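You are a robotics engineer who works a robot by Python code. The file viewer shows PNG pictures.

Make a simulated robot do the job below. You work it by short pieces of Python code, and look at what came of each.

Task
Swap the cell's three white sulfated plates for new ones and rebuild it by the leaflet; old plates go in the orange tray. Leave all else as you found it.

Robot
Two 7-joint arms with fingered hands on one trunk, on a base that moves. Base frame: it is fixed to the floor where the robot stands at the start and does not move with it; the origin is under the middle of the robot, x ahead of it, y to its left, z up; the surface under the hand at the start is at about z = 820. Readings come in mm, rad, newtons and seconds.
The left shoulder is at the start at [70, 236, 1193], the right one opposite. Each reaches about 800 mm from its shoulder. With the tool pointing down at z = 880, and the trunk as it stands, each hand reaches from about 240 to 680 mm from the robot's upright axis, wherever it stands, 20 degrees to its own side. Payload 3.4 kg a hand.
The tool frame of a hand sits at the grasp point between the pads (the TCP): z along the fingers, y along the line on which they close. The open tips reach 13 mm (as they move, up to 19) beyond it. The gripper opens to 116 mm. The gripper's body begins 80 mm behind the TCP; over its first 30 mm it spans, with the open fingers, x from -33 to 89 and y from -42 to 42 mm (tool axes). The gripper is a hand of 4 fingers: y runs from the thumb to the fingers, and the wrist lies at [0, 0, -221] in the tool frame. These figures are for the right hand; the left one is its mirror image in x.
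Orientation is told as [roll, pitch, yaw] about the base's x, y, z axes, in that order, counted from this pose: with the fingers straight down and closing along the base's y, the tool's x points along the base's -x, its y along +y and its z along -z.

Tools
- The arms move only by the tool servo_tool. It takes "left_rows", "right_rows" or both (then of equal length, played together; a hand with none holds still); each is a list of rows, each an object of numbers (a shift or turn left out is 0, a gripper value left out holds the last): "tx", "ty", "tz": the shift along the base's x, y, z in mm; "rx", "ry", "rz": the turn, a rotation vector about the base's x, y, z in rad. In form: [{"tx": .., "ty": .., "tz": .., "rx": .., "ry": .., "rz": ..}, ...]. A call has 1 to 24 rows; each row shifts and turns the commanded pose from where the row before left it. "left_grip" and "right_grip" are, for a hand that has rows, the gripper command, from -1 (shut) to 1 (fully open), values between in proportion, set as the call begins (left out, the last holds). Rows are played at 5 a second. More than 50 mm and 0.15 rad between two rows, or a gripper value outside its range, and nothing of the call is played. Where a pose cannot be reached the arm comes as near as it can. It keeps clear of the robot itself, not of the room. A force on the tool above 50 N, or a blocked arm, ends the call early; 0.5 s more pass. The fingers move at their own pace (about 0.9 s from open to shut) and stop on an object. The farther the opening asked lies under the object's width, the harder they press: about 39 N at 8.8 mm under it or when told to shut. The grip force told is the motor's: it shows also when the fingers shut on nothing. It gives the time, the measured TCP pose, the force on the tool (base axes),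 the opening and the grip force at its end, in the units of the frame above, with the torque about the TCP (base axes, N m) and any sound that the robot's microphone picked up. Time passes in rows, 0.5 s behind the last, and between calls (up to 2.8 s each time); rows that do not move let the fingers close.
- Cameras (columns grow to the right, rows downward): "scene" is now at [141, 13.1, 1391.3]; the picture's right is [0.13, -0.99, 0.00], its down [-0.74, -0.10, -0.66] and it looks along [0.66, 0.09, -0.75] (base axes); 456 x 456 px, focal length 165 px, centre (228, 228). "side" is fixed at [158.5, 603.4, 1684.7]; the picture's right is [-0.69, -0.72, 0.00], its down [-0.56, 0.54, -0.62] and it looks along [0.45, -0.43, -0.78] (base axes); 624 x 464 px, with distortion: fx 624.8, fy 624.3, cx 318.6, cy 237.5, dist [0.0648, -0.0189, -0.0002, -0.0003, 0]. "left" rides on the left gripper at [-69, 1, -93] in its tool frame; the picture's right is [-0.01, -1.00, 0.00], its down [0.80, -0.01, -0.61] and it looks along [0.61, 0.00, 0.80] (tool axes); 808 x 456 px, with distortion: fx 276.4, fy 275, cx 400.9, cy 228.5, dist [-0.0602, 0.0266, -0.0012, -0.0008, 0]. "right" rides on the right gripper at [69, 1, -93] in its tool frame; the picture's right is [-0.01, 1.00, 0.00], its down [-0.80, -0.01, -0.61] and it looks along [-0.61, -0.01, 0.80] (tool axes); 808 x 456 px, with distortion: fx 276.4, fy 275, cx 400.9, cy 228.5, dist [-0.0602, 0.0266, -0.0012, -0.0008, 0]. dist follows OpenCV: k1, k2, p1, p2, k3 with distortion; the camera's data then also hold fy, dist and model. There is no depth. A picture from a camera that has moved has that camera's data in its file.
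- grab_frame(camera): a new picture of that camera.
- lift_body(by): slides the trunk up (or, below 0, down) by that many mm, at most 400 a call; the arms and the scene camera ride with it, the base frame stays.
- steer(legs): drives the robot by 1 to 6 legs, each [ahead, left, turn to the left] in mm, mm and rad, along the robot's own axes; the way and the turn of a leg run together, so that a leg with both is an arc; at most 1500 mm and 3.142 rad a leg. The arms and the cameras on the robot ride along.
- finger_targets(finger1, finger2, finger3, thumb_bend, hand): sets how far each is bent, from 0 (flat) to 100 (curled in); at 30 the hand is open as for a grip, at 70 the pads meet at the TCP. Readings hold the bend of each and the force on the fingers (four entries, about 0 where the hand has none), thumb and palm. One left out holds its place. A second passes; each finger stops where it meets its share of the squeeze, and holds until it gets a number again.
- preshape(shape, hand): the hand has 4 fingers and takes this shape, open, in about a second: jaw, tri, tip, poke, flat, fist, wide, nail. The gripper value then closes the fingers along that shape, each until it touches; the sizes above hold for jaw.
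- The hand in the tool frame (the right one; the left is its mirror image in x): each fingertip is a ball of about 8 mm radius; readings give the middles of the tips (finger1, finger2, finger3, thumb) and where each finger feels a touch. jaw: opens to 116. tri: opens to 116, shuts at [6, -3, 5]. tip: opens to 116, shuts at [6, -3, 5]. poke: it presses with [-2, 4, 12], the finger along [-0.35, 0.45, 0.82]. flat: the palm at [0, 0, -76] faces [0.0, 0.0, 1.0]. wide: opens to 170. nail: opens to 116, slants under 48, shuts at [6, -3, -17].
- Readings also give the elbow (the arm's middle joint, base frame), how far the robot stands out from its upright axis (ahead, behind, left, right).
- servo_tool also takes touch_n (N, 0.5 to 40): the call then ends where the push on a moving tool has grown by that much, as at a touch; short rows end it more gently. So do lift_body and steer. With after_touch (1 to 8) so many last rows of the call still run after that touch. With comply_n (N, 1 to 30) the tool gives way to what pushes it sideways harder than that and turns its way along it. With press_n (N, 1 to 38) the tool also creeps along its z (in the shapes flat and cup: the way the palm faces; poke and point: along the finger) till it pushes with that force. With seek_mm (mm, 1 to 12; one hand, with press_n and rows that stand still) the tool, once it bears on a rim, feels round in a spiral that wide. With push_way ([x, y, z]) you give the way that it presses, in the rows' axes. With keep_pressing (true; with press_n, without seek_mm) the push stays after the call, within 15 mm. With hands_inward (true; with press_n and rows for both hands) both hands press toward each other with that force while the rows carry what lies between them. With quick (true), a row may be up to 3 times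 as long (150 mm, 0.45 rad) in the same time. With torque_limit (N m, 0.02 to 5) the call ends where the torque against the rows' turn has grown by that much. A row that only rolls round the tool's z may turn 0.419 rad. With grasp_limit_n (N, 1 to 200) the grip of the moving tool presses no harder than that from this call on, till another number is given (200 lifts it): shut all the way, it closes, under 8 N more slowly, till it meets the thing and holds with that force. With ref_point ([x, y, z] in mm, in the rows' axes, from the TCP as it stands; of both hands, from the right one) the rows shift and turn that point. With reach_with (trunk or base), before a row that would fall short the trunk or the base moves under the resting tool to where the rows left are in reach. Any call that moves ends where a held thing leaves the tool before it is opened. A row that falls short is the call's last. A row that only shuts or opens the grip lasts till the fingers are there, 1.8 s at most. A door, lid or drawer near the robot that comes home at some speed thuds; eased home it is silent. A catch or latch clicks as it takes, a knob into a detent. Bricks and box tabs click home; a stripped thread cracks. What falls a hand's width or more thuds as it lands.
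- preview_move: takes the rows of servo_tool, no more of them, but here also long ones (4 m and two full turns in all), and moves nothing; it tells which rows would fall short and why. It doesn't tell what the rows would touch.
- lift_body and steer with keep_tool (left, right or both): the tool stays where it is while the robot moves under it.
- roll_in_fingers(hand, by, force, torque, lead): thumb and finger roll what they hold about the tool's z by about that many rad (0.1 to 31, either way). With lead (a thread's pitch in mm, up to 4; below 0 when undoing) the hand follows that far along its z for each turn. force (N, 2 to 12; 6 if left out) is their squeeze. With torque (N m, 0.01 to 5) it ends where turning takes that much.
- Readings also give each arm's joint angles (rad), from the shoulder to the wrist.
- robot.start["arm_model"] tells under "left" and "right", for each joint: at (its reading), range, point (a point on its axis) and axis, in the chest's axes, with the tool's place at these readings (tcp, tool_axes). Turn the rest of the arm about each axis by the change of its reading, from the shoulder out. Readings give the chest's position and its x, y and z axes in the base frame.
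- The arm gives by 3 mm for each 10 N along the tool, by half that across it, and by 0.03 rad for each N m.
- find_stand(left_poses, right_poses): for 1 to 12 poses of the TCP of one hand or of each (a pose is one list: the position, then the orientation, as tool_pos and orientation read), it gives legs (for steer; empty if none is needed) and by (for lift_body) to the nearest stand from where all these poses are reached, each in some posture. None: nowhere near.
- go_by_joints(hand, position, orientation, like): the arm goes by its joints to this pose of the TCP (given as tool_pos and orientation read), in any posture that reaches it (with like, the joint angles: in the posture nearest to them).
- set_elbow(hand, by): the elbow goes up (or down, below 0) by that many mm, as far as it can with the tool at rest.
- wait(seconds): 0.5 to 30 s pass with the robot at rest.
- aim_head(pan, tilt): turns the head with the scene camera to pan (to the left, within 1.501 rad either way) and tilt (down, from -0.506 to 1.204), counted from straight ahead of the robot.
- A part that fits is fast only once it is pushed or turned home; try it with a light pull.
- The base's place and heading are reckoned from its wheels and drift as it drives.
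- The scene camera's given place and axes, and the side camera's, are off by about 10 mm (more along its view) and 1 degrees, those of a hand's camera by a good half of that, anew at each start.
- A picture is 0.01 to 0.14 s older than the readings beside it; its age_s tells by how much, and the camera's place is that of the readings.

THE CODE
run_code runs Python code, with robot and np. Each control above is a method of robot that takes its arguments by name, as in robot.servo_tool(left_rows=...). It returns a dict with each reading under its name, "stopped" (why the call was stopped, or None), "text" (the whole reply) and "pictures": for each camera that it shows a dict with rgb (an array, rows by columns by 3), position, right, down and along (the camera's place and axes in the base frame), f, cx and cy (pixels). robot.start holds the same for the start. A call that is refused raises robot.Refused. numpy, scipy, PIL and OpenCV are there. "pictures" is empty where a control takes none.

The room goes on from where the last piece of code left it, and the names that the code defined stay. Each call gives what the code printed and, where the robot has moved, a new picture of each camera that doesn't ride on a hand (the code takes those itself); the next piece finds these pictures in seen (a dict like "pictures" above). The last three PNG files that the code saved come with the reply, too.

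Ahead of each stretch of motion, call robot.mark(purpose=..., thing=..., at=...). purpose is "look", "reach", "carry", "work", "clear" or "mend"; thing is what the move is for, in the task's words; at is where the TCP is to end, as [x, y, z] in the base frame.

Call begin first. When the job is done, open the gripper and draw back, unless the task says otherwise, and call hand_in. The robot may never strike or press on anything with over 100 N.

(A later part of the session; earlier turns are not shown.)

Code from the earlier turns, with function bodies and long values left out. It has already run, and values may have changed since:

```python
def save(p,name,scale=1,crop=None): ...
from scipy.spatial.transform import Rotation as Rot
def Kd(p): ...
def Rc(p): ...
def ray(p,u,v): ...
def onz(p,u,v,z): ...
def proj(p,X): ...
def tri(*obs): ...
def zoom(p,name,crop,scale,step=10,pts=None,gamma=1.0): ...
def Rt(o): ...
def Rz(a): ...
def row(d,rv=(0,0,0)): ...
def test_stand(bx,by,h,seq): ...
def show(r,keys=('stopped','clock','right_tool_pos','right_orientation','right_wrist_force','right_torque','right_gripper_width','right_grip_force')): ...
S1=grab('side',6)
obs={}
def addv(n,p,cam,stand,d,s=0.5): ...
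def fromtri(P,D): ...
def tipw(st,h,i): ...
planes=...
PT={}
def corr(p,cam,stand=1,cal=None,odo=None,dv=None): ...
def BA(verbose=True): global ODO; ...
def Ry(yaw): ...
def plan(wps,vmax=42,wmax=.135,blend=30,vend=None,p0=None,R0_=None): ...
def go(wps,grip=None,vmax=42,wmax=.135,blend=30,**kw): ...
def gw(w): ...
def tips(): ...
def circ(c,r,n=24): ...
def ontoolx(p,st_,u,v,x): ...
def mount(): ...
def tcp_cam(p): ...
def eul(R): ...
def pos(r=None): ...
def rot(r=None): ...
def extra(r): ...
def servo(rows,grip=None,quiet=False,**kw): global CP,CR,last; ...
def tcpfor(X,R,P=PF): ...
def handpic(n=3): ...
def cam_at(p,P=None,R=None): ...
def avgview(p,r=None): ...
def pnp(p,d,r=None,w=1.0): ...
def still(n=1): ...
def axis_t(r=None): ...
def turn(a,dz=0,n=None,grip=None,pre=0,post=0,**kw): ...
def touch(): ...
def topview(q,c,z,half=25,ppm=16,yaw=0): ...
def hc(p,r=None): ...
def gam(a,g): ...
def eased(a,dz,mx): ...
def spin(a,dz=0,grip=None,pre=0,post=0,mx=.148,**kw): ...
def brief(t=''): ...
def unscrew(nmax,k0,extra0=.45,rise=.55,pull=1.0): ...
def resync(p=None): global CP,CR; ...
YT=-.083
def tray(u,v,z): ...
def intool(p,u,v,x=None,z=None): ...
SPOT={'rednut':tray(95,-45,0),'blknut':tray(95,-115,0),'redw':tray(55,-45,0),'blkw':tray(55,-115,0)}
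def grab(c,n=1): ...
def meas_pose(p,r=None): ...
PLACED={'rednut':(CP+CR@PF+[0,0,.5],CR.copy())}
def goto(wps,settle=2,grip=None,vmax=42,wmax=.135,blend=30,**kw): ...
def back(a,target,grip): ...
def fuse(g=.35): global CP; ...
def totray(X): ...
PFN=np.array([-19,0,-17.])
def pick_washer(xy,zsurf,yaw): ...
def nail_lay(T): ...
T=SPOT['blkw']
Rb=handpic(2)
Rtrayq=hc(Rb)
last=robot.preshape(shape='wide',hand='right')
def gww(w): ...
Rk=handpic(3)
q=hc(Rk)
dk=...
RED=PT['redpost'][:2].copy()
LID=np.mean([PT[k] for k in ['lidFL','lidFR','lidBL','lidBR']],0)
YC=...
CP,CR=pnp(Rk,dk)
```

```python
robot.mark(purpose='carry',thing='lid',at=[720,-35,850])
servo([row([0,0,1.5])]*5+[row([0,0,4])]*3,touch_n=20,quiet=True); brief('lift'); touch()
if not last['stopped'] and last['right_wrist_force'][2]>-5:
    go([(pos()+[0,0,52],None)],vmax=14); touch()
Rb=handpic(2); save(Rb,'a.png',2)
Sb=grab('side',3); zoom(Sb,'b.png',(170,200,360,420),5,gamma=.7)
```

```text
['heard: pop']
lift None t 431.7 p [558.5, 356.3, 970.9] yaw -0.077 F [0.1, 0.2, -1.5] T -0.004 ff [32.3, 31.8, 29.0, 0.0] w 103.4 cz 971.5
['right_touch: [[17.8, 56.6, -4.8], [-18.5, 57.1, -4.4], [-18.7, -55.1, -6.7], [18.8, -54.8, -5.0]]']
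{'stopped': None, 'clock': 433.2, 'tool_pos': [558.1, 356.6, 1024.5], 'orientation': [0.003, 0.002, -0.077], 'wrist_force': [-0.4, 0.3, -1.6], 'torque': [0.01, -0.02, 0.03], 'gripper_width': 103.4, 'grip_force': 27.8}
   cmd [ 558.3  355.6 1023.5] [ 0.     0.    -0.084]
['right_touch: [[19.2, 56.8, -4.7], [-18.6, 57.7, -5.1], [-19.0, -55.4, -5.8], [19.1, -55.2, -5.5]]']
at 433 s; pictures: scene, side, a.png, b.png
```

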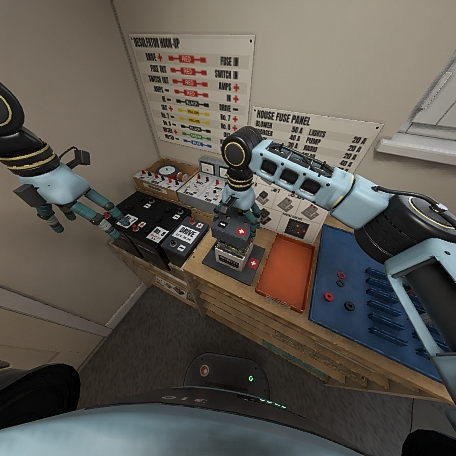

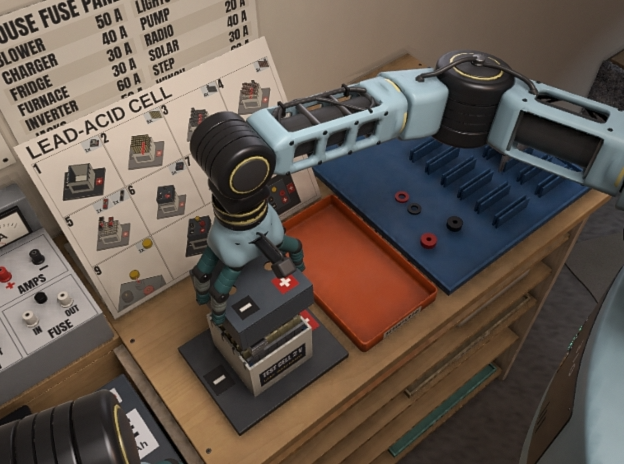

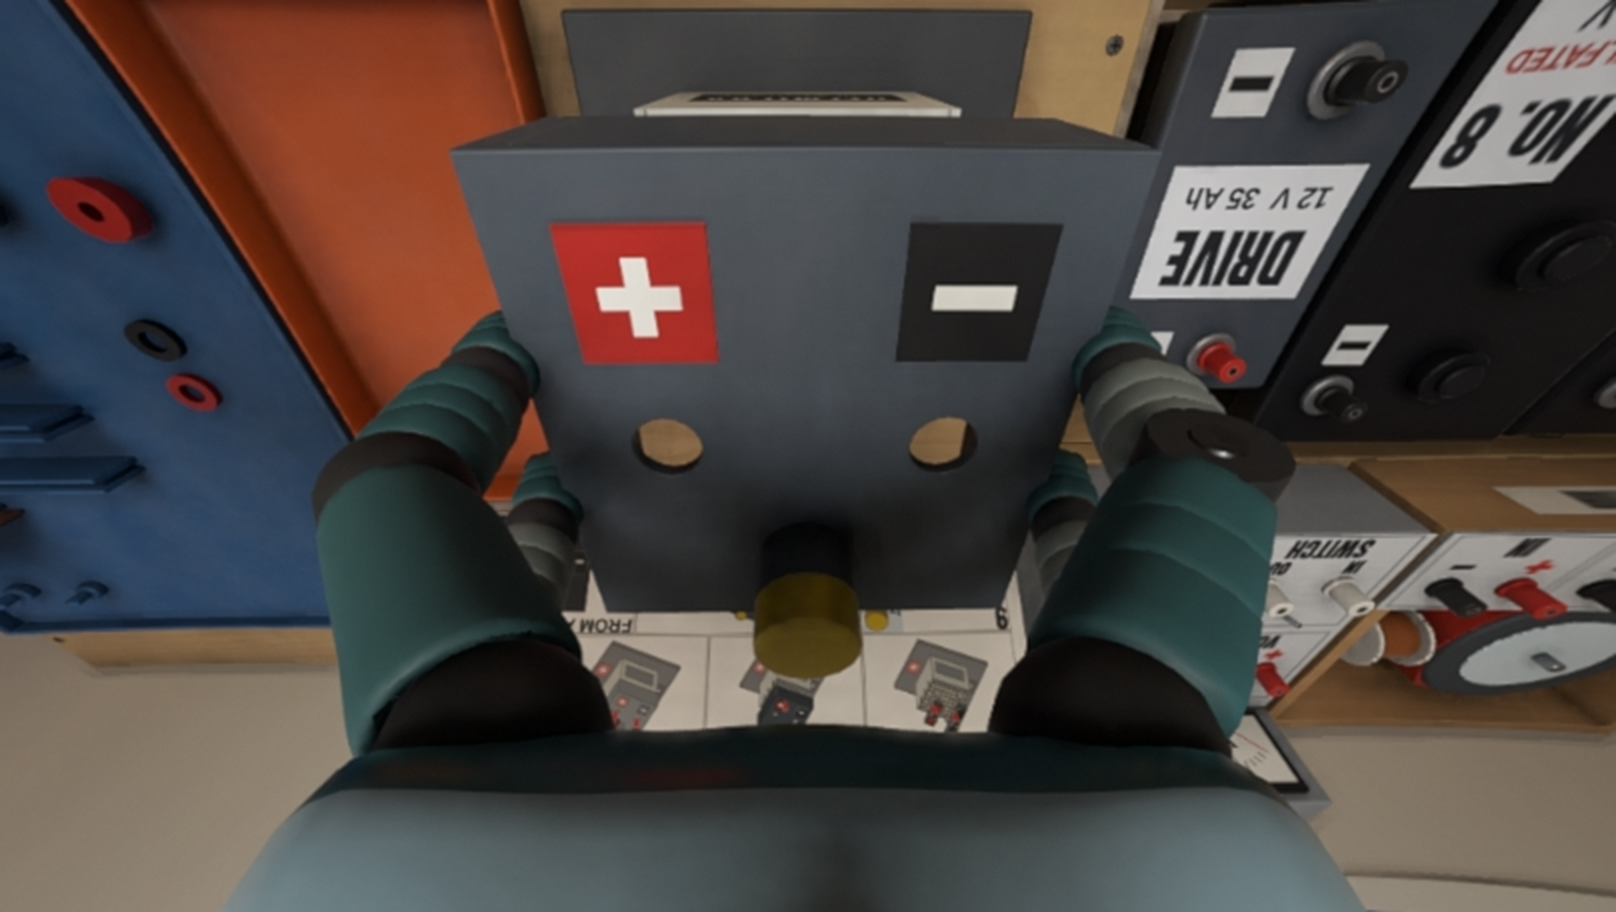

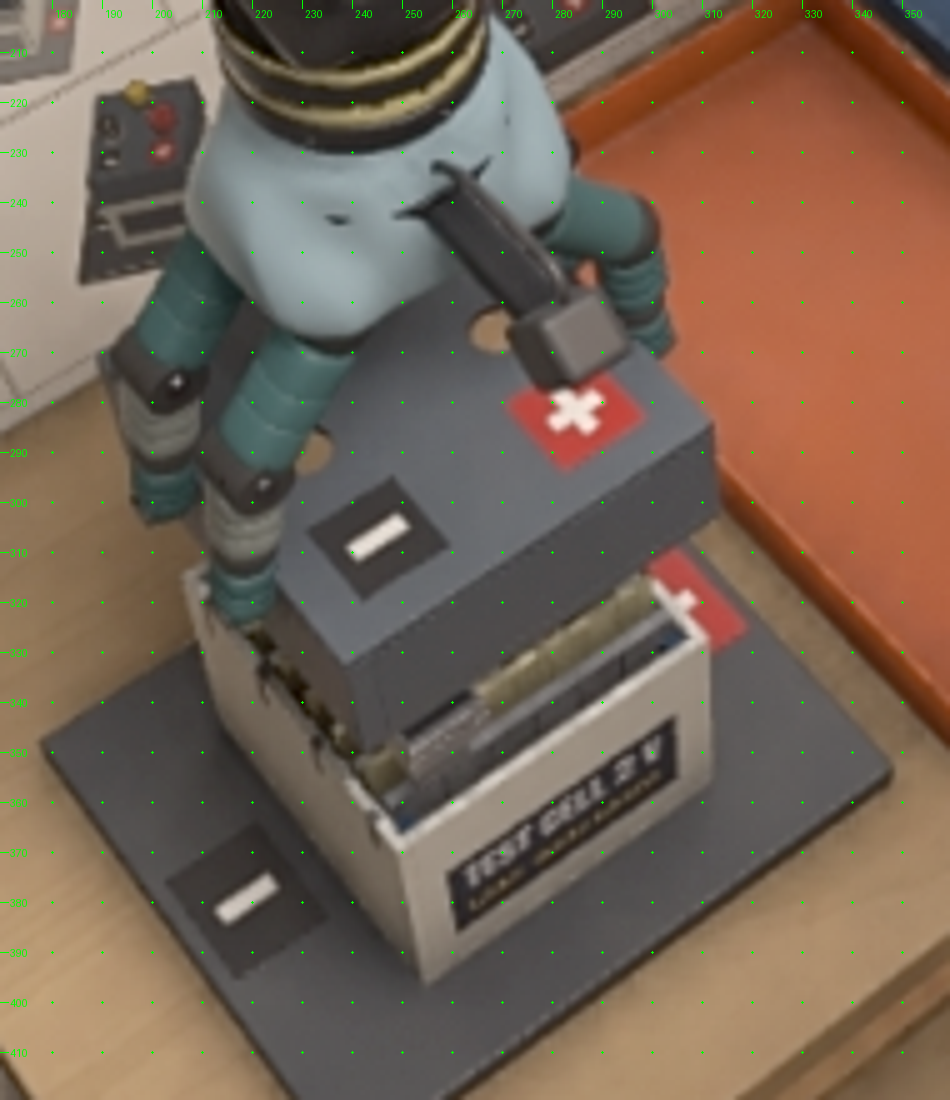

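```python
qs=corr(S1,'side',None)
def zon(q,uv,xy):
    o,r=ray(q,*uv); t=np.dot(np.array(xy)[:2]-o[:2],r[:2])/np.dot(r[:2],r[:2]); return o+t*r
print('skirt bottom',zon(qs,(249.7,373.8),PT['lidFL']),zon(qs,(314,331),PT['lidFR']))
H=32
Rlid3=Rb
T=tray(294,-80,0); print(T)
rows=plan([([560,270,1035],Ry(YC)),([660,80,1000],Ry(YT)),([*T[:2],930],Ry(YT)),([*T[:2],827.5+H-6+12],Ry(YT))],blend=50,vmax=[36,40,40,30])
print(robot.preview_move(right_rows=rows)['text'])
robot.mark(purpose='carry',thing='lid',at=[*T[:2],854])
servo(rows)
servo([row([0,0,-1.5])]*14,touch_n=4,quiet=True); brief('down')
Rb=handpic(2); save(Rb,'a.png',2)
Sb=grab('side',6); zoom(Sb,'b.png',(185,255,335,405),8,gamma=.7)
```

```text
skirt bottom [504.95104438 414.63452371 918.03350141] [496.80304488 305.74840727 911.13717373]
[721.05551943 -36.79859024   0.        ]
every row is in reach
right fingertips at the last pose, as now bent (base frame): [[707.0, 28.0, 862.0], [745.0, 25.0, 862.0], [735.0, -98.0, 860.0], [697.0, -94.0, 861.0]]
{'stopped': None, 'clock': 436.6, 'tool_pos': [719.7, -36.4, 866.4], 'orientation': [0.01, -0.003, -0.076], 'wrist_force': [0.0, -0.4, 3.1], 'torque': [0.23, -0.11, -0.01], 'gripper_width': 103.2, 'grip_force': 28.4}
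   cmd [721.1 -36.8 865.5] [ 0.     0.    -0.083]
["stopped in row 3 (right hand): the force on the tool changed by as much as was asked; the commanded pose now lies on the row's line, as far along as the tool got"]
down stopped in row 3 (right hand): the force on the tool changed by as much as was asked; the commanded pose now lies on the row's line, as far along as the tool got t 437.7 p [720.6, -37.5, 866.8] yaw -0.074 F [-0.1, 0.3, 3.5] T -0.036 ff [31.6, 31.6, 28.3, 0.0] w 103.2 cz 866.8
at 438 s; pictures: scene, side, a.png, b.png
```

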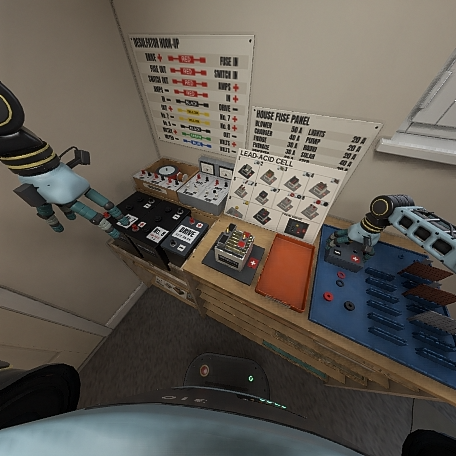

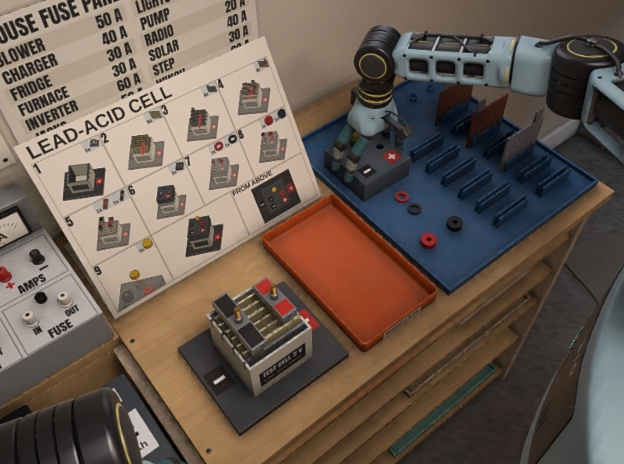

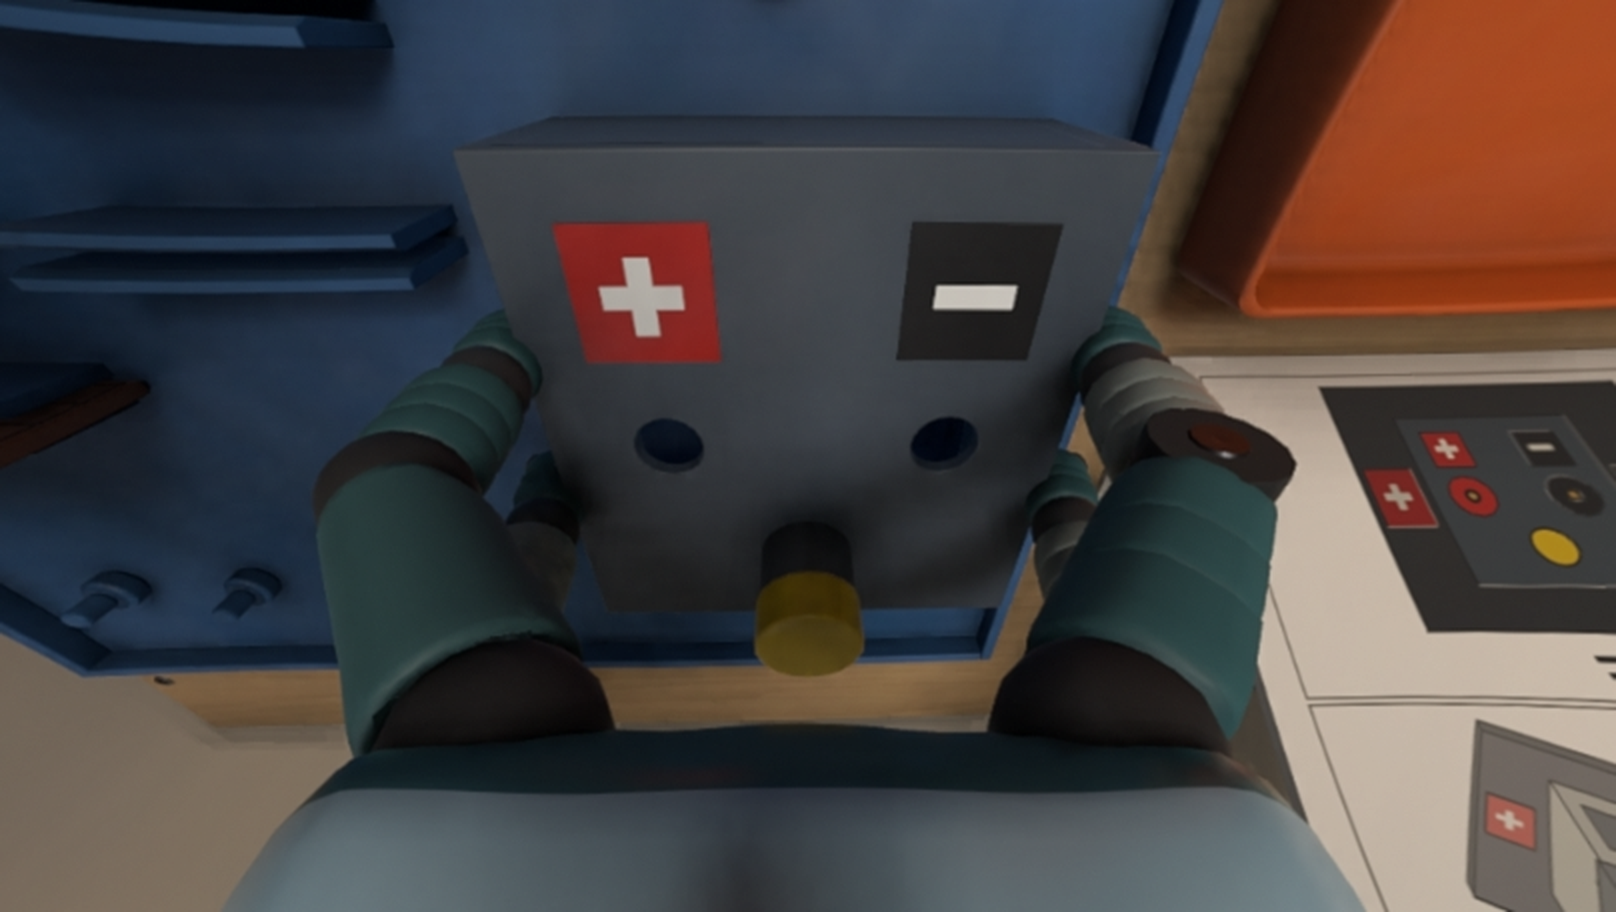

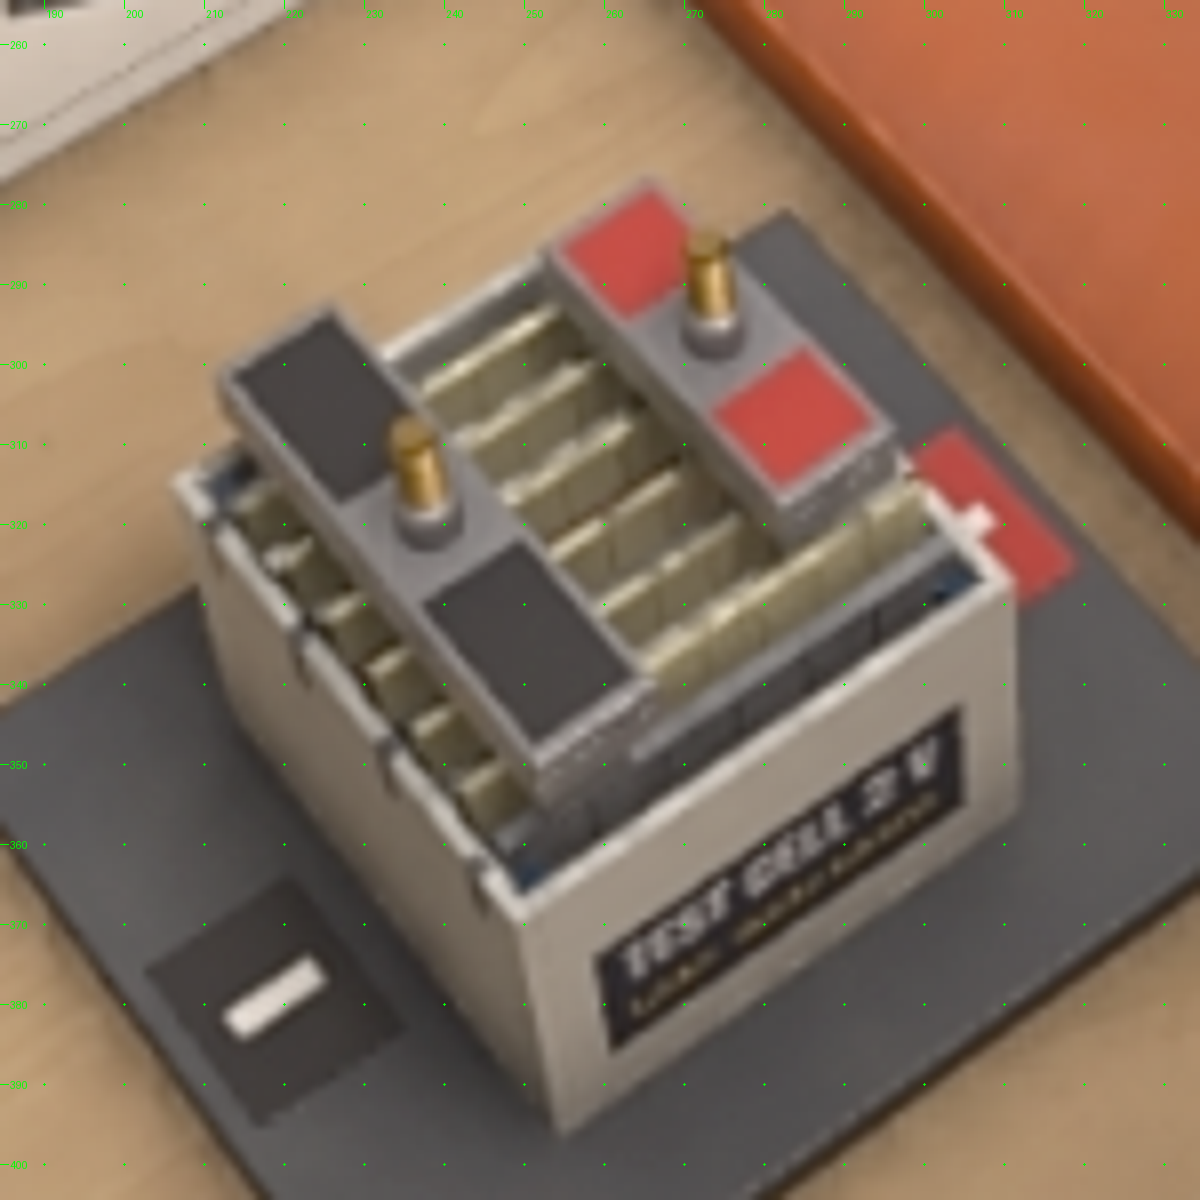

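```python
resync(Rb); PLACED['lid']=(CP.copy(),CR.copy()); Rlid4=Rb; Sopen=Sb
robot.mark(purpose='clear',thing='lid',at=(pos()+[0,0,60]).tolist())
servo(still(2),grip=gww(126),quiet=True)
go([(pos()+[0,0,60],Ry(YT))],vmax=25,quiet=True)
robot.mark(purpose='reach',thing='red strap',at=[*RED,953])
goto([([660,60,1000],Ry(YT)),([*RED+[0,-30],1025],Ry(YC)),([*RED,1005],Ry(YC))],blend=45,grip=gww(42)); tips()
Rk=handpic(4); q=hc(Rk)
zoom(Rk,'a.png',(300,40,570,290),5.5,gamma=.7,pts=proj(q,[PT[k] for k in ['redpost','blkpost']]))
```

```text
{'stopped': None, 'clock': 444.9, 'tool_pos': [555.4, 325.6, 1005.8], 'orientation': [-0.014, 0.012, -0.084], 'wrist_force': [0.0, 0.2, 0.1], 'torque': [0.01, -0.03, 0.04], 'gripper_width': 41.6, 'grip_force': 0.0}
   cmd [ 556.6  325.6 1005. ] [ 0.     0.    -0.084]
tips [[19.4, 29.6, 4.8], [-20.1, 28.8, 4.9], [-18.3, -29.4, 5.5], [18.8, -28.5, 5.3]] bend [56.0, 56.0, 56.0, 55.0] ff [0.0, 0.0, 0.0, 0.0, 0.1, 0.1]
at 445 s; pictures: scene, side, a.png
```

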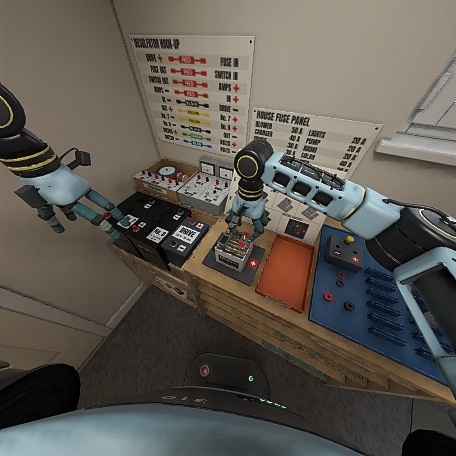

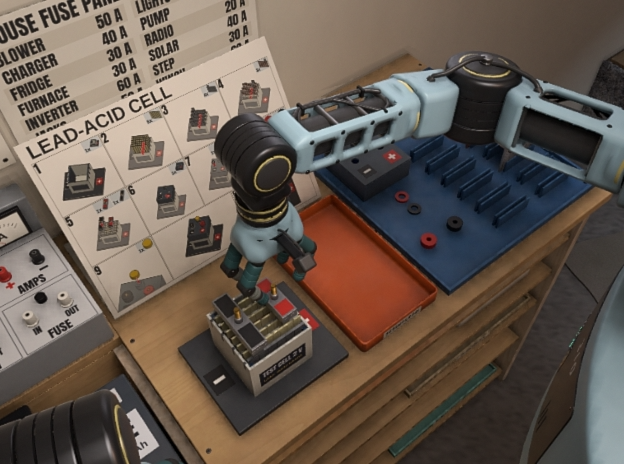

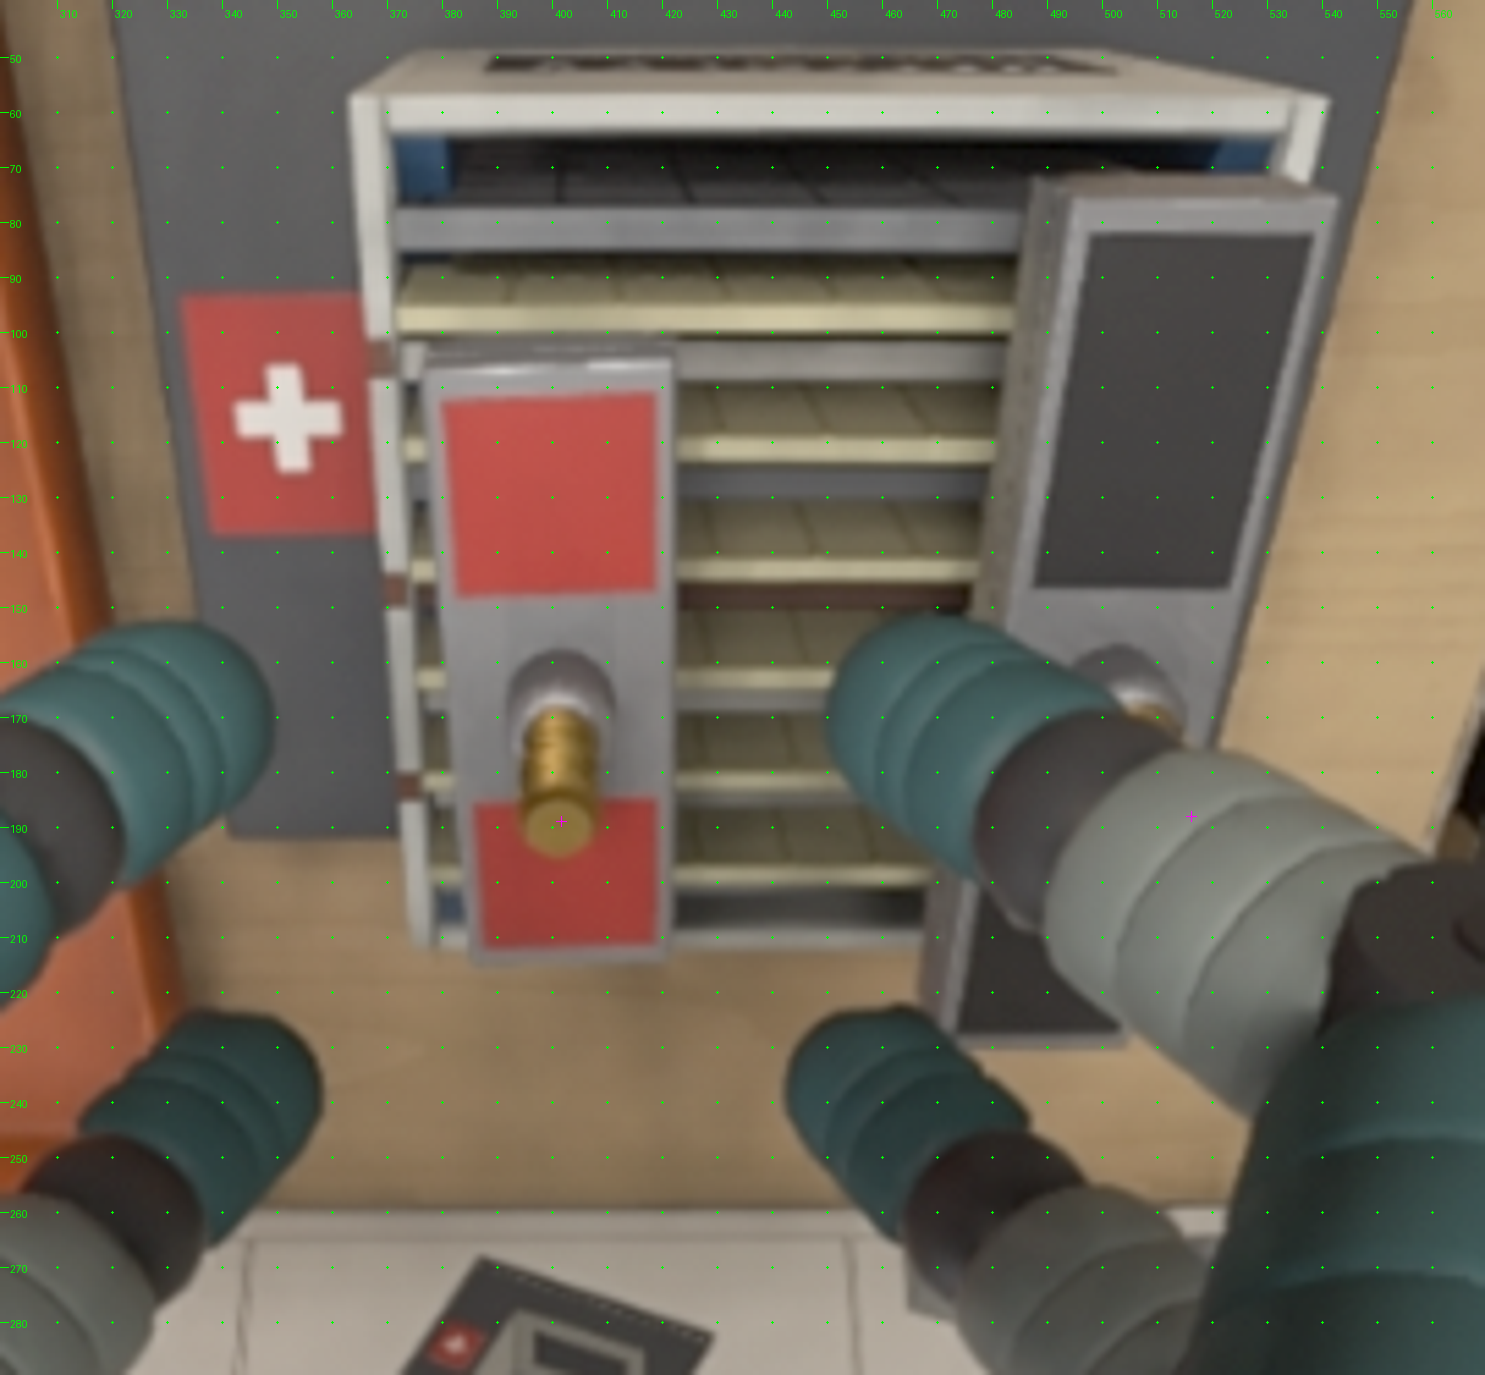

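```python
Rcell1=Rk
hd={'redpost':(400.9,190),'base+':(352,115.5),'baseBR':(341,192),'rsFR':(376.7,106.5),'rsFL':(422,104.7),'rsBL':(421.5,214),'rsBR':(385,215),'bsFR':(493.7,75.5),'bsFL':(542.7,75.5),'bsBR':(473.5,230),'bsBL':(504.5,229.5),'cFR':(363.2,56.5),'cFL':(541.3,57.3),'cBR':(374.3,212),'caseFRb':(375,48.3,1)}
sd={'rsBL':(252.5,285.7),'rsBR':(265.8,276.7),'rsFR':(296,307.7),'rsFL':(282.3,318),'bsBL':(211.5,301.5),'bsBR':(225.7,292.3),'bsFR':(266,339.5),'bsFL':(251.7,350.3),'cFL':(250,369.5),'cFR':(311,327),'cBL':(206,314.5),'baseBR':(283,280.7)}
for k,v in sd.items(): obs[('S',k)]=(*v,.6)
addv('Rc1',avgview(Rk),'right',1,hd)
PT['cBL']=onz(corr(S1,'side',None),206,314.5,920); PT['cBR']=onz(hc(Rk),374.3,212,920)
planes+= [['cFR','cFL','cBR','cBL'],['rsFR','rsFL','rsBL','rsBR'],['bsFR','bsFL','bsBL','bsBR']]
BA()
CEN=np.mean([PT[k] for k in ['cFR','cFL','cBR','cBL']],0)
def tocell(X): return Rz(-YC)@(np.array(X)-[CEN[0],CEN[1],0])
def cell(a,b,z): return np.array([CEN[0],CEN[1],0])+Rz(YC)@np.array([a,b,z])
print(CEN)
for k in PT:
    if k[:2] in ('rs','bs','cF','cB') or 'post' in k or k[:3]=='lid': print(k,tocell(PT[k]).round(1))
Pk,Qk=pnp(Rk,{k:v[:2] for k,v in hd.items()}); qc=cam_at(Rk,Pk,Qk); print(Pk,eul(Qk))
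zc=CEN[2]
print('marks',[tocell(onz(qc,*uv,zc)).round(1) for uv in [(368.3,104.6),(371.3,146.7),(373.8,182.3)]])
for z in (zc-4,zc,zc+4,zc+8): print(z,'plates',[tocell(onz(qc,450,v,z))[0].round(1) for v in (81.2,105.2,127.3,147.7)],'seps',[tocell(onz(qc,440,v,z))[0].round(1) for v in (97.5,121.3,143.2,163,181.5,198.7)])
```

```text
cost 66.6 odo [-1.356  3.001 -0.003]
side [-3.0071 -5.4324  4.3373  0.0045  0.0117  0.0064]
scene [ 2.6191 -0.9536  4.7234  0.0041 -0.0161 -0.0001]
right [ 0.2767  5.6495 -7.8596 -0.0014 -0.0027  0.0003]
S {'trayFL': [1.2, -0.4], 'th_1': [0.2, 1.0], 'f1_2': [-1.0, -1.2]}
R0 {'redpost': [0.0, 1.5], 'baseFR': [1.1, -0.2]}
C0 {'tableFR': [-0.1, 1.0]}
R1 {}
C1 {'lidFL': [-0.3, -1.2]}
R2 {'f3_2': [-1.1, 0.6]}
R3 {'f3_3': [-0.1, 1.3]}
Rk {}
Rw {'yellow': [-1.2, 0.4]}
Rl {}
Rc1 {}
{'base+': [552.6, 278.0, 834.2], 'base-': [565.2, 432.7, 834.1], 'baseBR': [633.6, 249.6, 834.0], 'baseFL': [483.6, 460.9, 833.8], 'baseFR': [466.8, 264.5, 833.6], 'blkpost': [561.0, 384.9, 982.2], 'bsBL': [608.8, 393.4, 954.8], 'bsBR': [607.2, 371.5, 954.9], 'bsFL': [512.9, 400.4, 954.7], 'bsFR': [511.2, 376.0, 954.7], 'cBL': [616.4, 403.0, 922.3], 'cBR': [607.6, 299.1, 922.3], 'cFL': [508.3, 411.8, 922.3], 'cFR': [499.5, 308.4, 922.2], 'caseFRb': [499.9, 307.9, 836.7], 'greylugL': [545.5, -283.5, 933.3], 'greylugR': [541.7, -297.6, 937.6], 'lid+': [522.2, 328.8, 960.8], 'lid-': [527.4, 388.5, 960.8], 'lidBL': [620.8, 406.2, 960.5], 'lidBR': [610.9, 295.4, 960.5], 'lidFL': [505.5, 415.5, 960.7], 'lidFR': [496.2, 305.1, 959.6], 'peg1': [800.0, -256.6, 830.5], 'redpost': [556.6, 325.6, 982.5], 'rsBL': [590.8, 336.2, 955.0], 'rsBR': [589.6, 311.9, 954.9], 'rsFL': [522.1, 339.7, 954.9], 'rsFR': [520.9, 316.0, 955.0], 'screwB': [717.2, 487.8, 821.3], 'screwF': [498.2, 504.4, 821.2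], 'tableFR': [376.3, -332.8, 821.3], 'trayBL': [869.0, 33.3, 835.7], 'trayBR': [842.7, -356.0, 835.7], 'trayFL': [434.3, 66.8, 835.7], 'trayFR': [405.9, -320.0, 835.8], 'yellow': [591.7, 352.8, 988.0]}
[557.94863194 355.56273712 922.25388828]
blkpost [  0.6  29.4 982.2]
lid+ [-33.3 -29.6 960.8]
lid- [-33.2  30.3 960.8]
lidBL [ 58.4  55.7 960.5]
lidBR [ 57.8 -55.5 960.5]
lidFL [-57.3  55.3 960.7]
lidFR [-57.3 -55.5 959.6]
redpost [  1.2 -29.9 982.5]
cBL [ 54.3  52.2 922.3]
cBR [ 54.2 -52.1 922.3]
bsBL [ 47.5  42.  954.8]
bsBR [ 47.8  20.  954.9]
bsFL [-48.6  40.9 954.7]
bsFR [-48.3  16.4 954.7]
cFL [-54.2  51.8 922.3]
cFR [-54.3 -51.9 922.2]
rsBL [ 34.3 -16.6 955. ]
rsBR [ 35.2 -40.8 954.9]
rsFL [-34.4 -18.8 954.9]
rsFR [-33.6 -42.6 955. ]
pnp shift [-0.2307  0.4127 -0.4622  0.0012  0.      0.0001] res 0.4
[ 555.99328009  325.54168728 1005.02504846] [-0.01197907  0.01196752 -0.08290942]
marks [array([-27.6, -50.9, 922.3]), array([  0.1, -50.8, 922.3]), array([ 27.6, -50.8, 922.3])]
918.2538882834933 plates [np.float64(-40.4), np.float64(-26.2), np.float64(-12.0), np.float64(2.3)] seps [np.float64(-30.9), np.float64(-16.0), np.float64(-0.9), np.float64(13.9), np.float64(28.9), np.float64(44.1)]
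922.2538882834933 plates [np.float64(-41.0), np.float64(-27.1), np.float64(-13.2), np.float64(0.8)] seps [np.float64(-31.7), np.float64(-17.1), np.float64(-2.3), np.float64(12.2), np.float64(26.9), np.float64(41.8)]
926.2538882834933 plates [np.float64(-41.6), np.float64(-28.0), np.float64(-14.3), np.float64(-0.6)] seps [np.float64(-32.5), np.float64(-18.1), np.float64(-3.7), np.float64(10.5), np.float64(24.9), np.float64(39.4)]
930.2538882834933 plates [np.float64(-42.2), np.float64(-28.9), np.float64(-15.5), np.float64(-2.1)] seps [np.float64(-33.2), np.float64(-19.2), np.float64(-5.1), np.float64(8.8), np.float64(22.9), np.float64(37.1)]
at 445 s; pictures: none, as the robot has not moved
```

```python
CP,CR=Pk.copy(),Qk.copy()
RS=cell(.5,-29.8,955); YRS=YC+.02
go([(RS+[0,0,.5],Ry(YRS))],grip=gww(36),vmax=16,touch_n=8)
if not last['stopped']:
    servo(still(4),grip=gww(8),grasp_limit_n=22,quiet=True); brief('shut'); touch(); tips()
    Rrs=handpic(2); save(Rrs,'a.png',3,(250,60,600,330)); RSPOSE=meas_pose(Rrs); print(RSPOSE[0],eul(RSPOSE[1]))
    robot.mark(purpose='work',thing='red strap',at=(RS+[0,0,30]).tolist())
    servo([row([0,0,1.5])]*6+[row([0,0,3])]*2+still(2),touch_n=22,quiet=True); brief('lift'); touch()
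    Rb=handpic(2); save(Rb,'b.png',3,(250,60,600,330))
    Sb=grab('side',3); zoom(Sb,'c.png',(185,235,335,385),8,gamma=.7)
```

```text
{'stopped': None, 'clock': 447.4, 'tool_pos': [556.0, 327.9, 954.9], 'orientation': [0.002, -0.007, -0.066], 'wrist_force': [-0.2, 0.7, 0.7], 'torque': [-0.05, -0.04, -0.02], 'gripper_width': 35.8, 'grip_force': 0.0}
   cmd [555.9 325.8 955.5] [ 0.     0.    -0.064]
shut None t 449.6 p [556.4, 327.6, 954.6] yaw -0.066 F [0.0, -0.2, 0.3] T 0.054 ff [19.6, 18.3, 17.7, 0.0] w 23.0 cz 955.5
['right_touch: [[19.6, 12.5, 4.0], [-18.7, 13.3, 4.0], [-18.4, -12.2, 4.2], [19.0, -11.9, 4.3]]']
tips [[19.1, 17.9, 3.9], [-18.9, 17.0, 3.9], [-19.2, -16.5, 3.8], [18.9, -17.1, 3.9]] bend [63.0, 64.0, 64.0, 63.0] ff [19.6, 18.3, 17.7, 0.0, 20.5, 0.0]
[556.75159491 326.87291873 954.68315163] [ 0.00184646 -0.0039642  -0.06606681]
lift None t 452.3 p [556.4, 326.6, 973.1] yaw -0.066 F [-0.1, 0.9, -2.1] T -0.017 ff [19.6, 18.3, 17.7, 0.0] w 23.0 cz 970.5
['right_touch: [[18.7, 13.0, 3.4], [-18.8, 12.4, 4.1], [-18.9, -11.6, 4.1], [19.2, -12.1, 3.6]]']
at 452 s; pictures: scene, side, a.png, b.png, c.png
```

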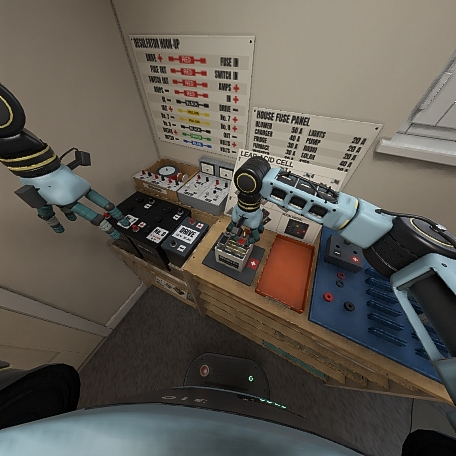

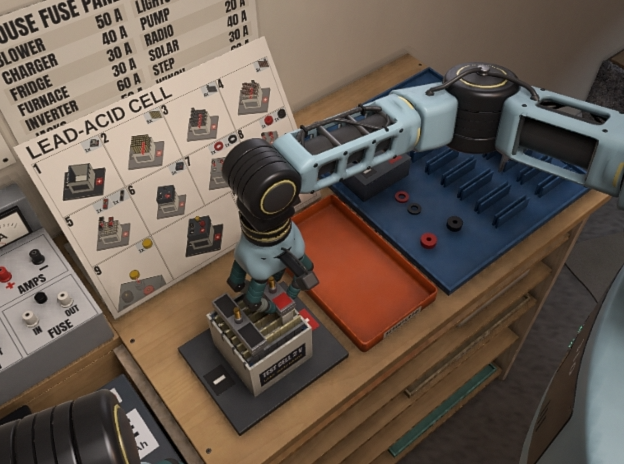

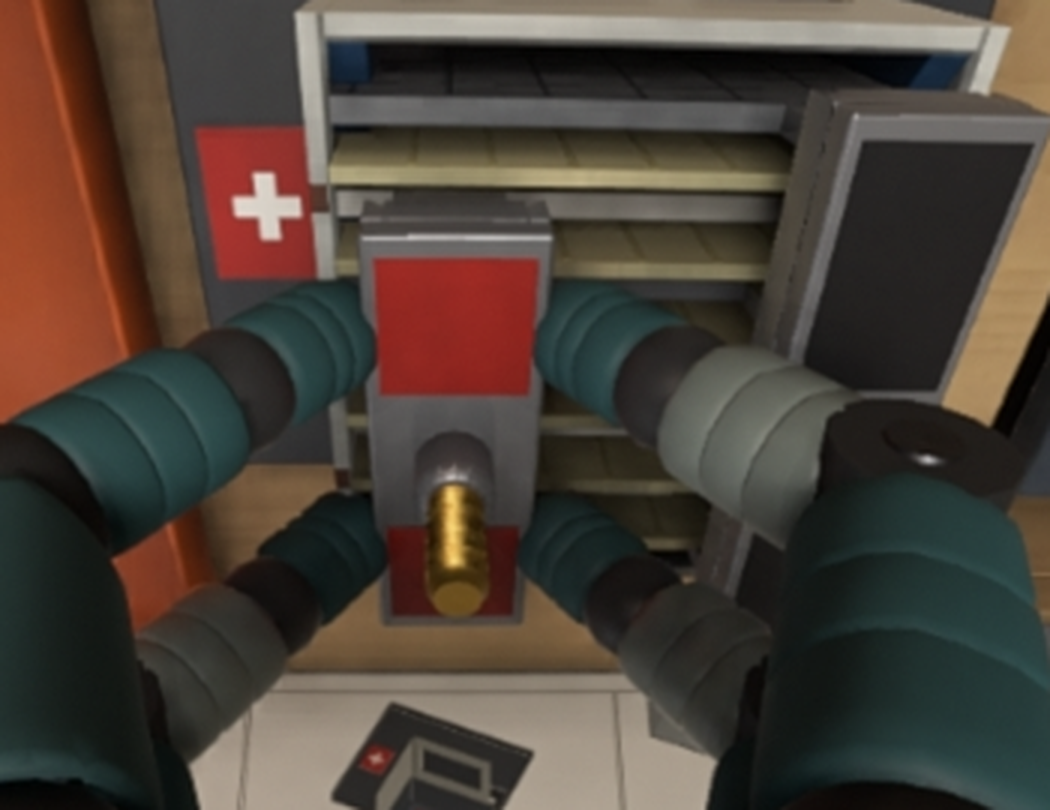

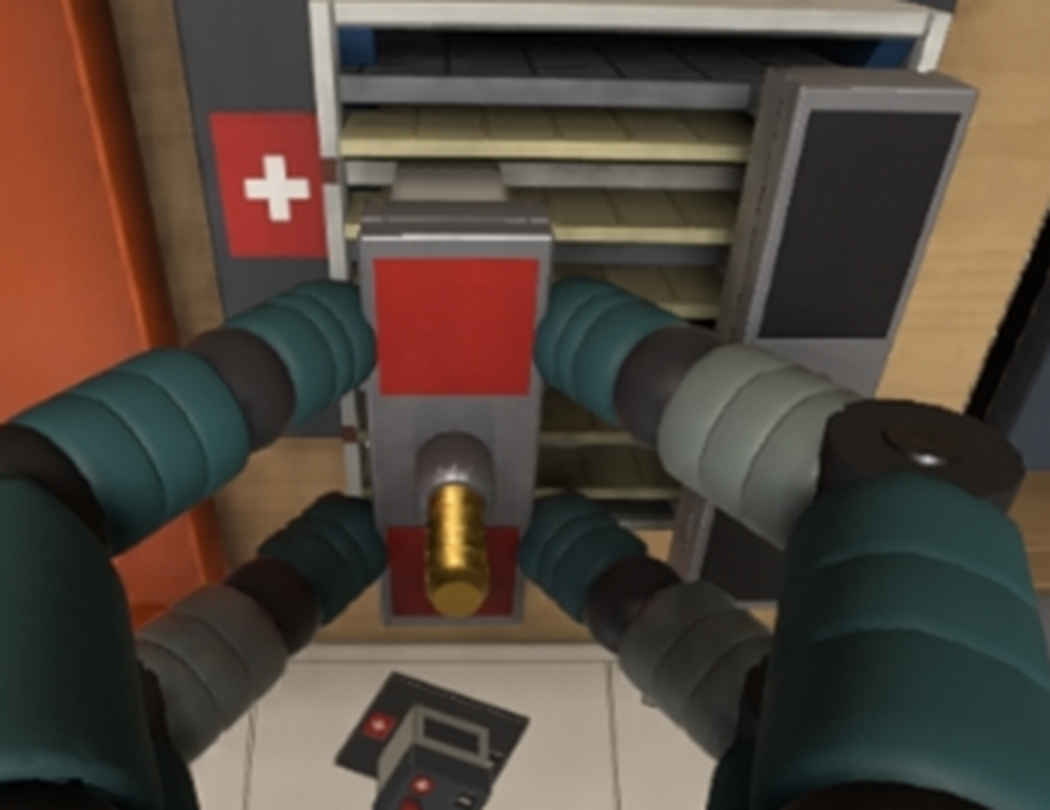

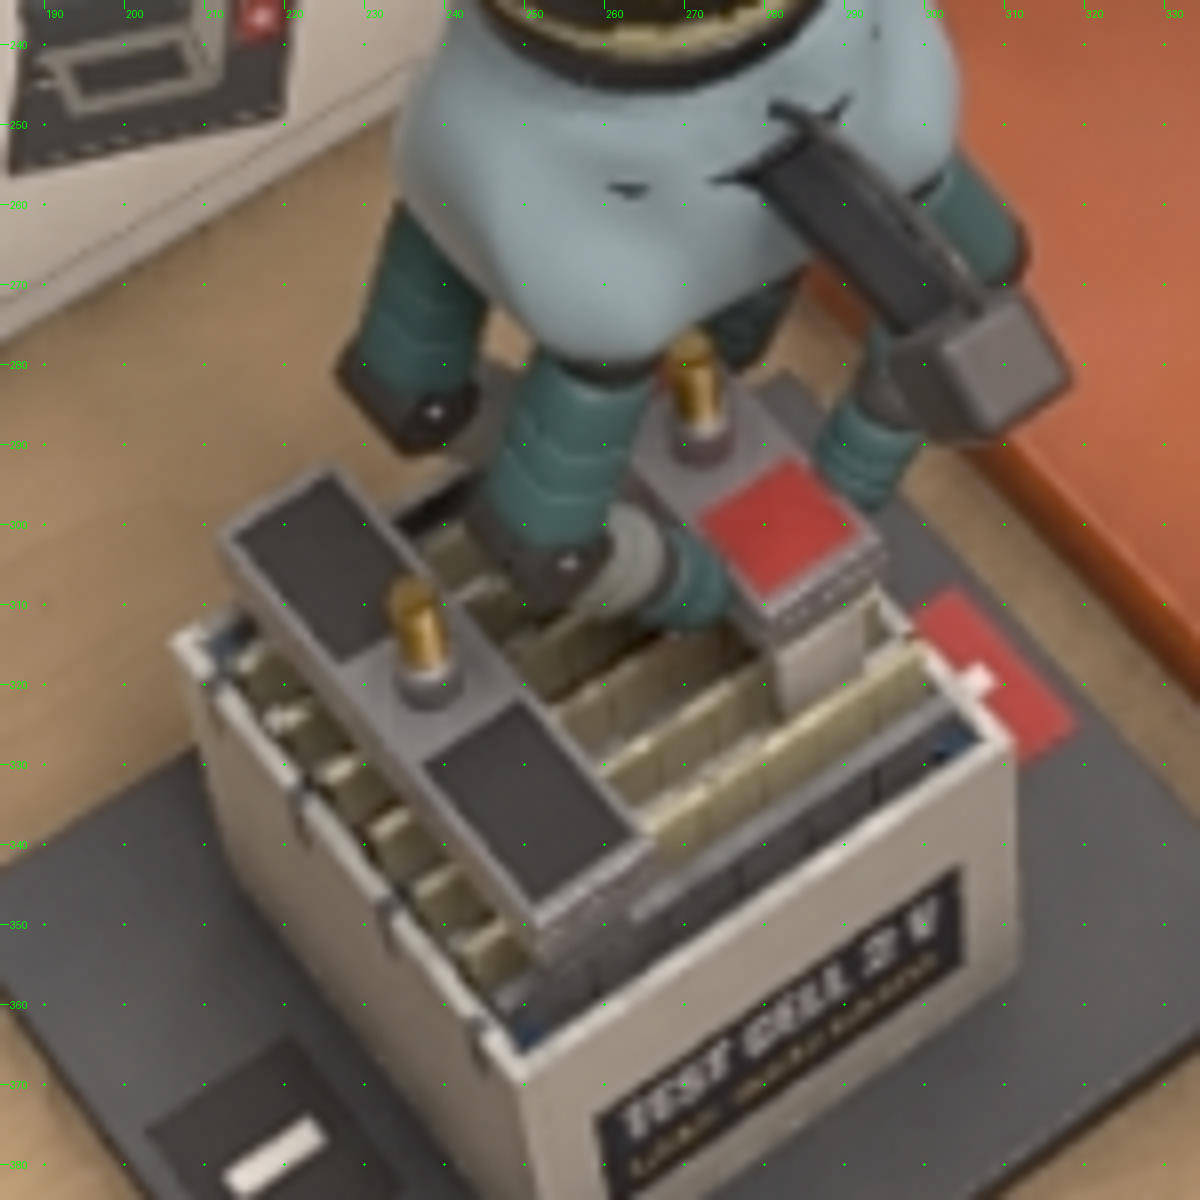

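```python
def fuse(g=.5,p=None):
    global CP,CR
    P,Q=meas_pose(p) if p is not None else (pos(last),rot(last))
    CP=CP+g*(P-CP); CR=Rot.from_rotvec(g*Rot.from_matrix(Q@CR.T).as_rotvec()).as_matrix()@CR
fuse(.5,Rb)
T=tray(45,-76,0)
rows=plan([(pos()+[0,-5,25],None),([530,220,1000],Ry(YT)),([T[0],T[1]+10,920],Ry(YT)),([*T[:2],852],Ry(YT))],blend=45,vmax=[30,42,42,28])
print(robot.preview_move(right_rows=rows)['text'])
robot.mark(purpose='carry',thing='red strap',at=[*T[:2],840])
servo(rows)
servo([row([0,0,-1.5])]*14,touch_n=3.5,quiet=True); brief('down'); touch()
Rb=handpic(2); save(Rb,'a.png',2)
Sb=grab('side',6); zoom(Sb,'b.png',(185,255,335,405),8,gamma=.7)
```

```text
every row is in reach
right fingertips at the last pose, as now bent (base frame): [[456.0, 8.0, 848.0], [493.0, 3.0, 847.0], [490.0, -30.0, 847.0], [452.0, -27.0, 847.0]]
{'stopped': None, 'clock': 456.1, 'tool_pos': [476.4, -11.4, 851.8], 'orientation': [0.006, 0.003, -0.089], 'wrist_force': [0.3, -0.3, -2.1], 'torque': [-0.01, -0.01, -0.02], 'gripper_width': 23.0, 'grip_force': 22.3}
   cmd [473.2 -12.2 852. ] [ 0.     0.    -0.083]
["stopped in row 11 (right hand): the force on the tool changed by as much as was asked; the commanded pose now lies on the row's line, as far along as the tool got"]
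down stopped in row 11 (right hand): the force on the tool changed by as much as was asked; the commanded pose now lies on the row's line, as far along as the tool got t 458.7 p [473.3, -12.1, 840.1] yaw -0.089 F [0.6, 1.0, -1.7] T -0.03 ff [19.9, 19.4, 18.9, 0.0] w 23.0 cz 840.1
['right_touch: [[19.4, 13.3, 4.6], [-19.2, 11.9, 2.5], [-18.3, -12.5, 3.3], [19.3, -12.0, 3.9]]']
at 459 s; pictures: scene, side, a.png, b.png
```

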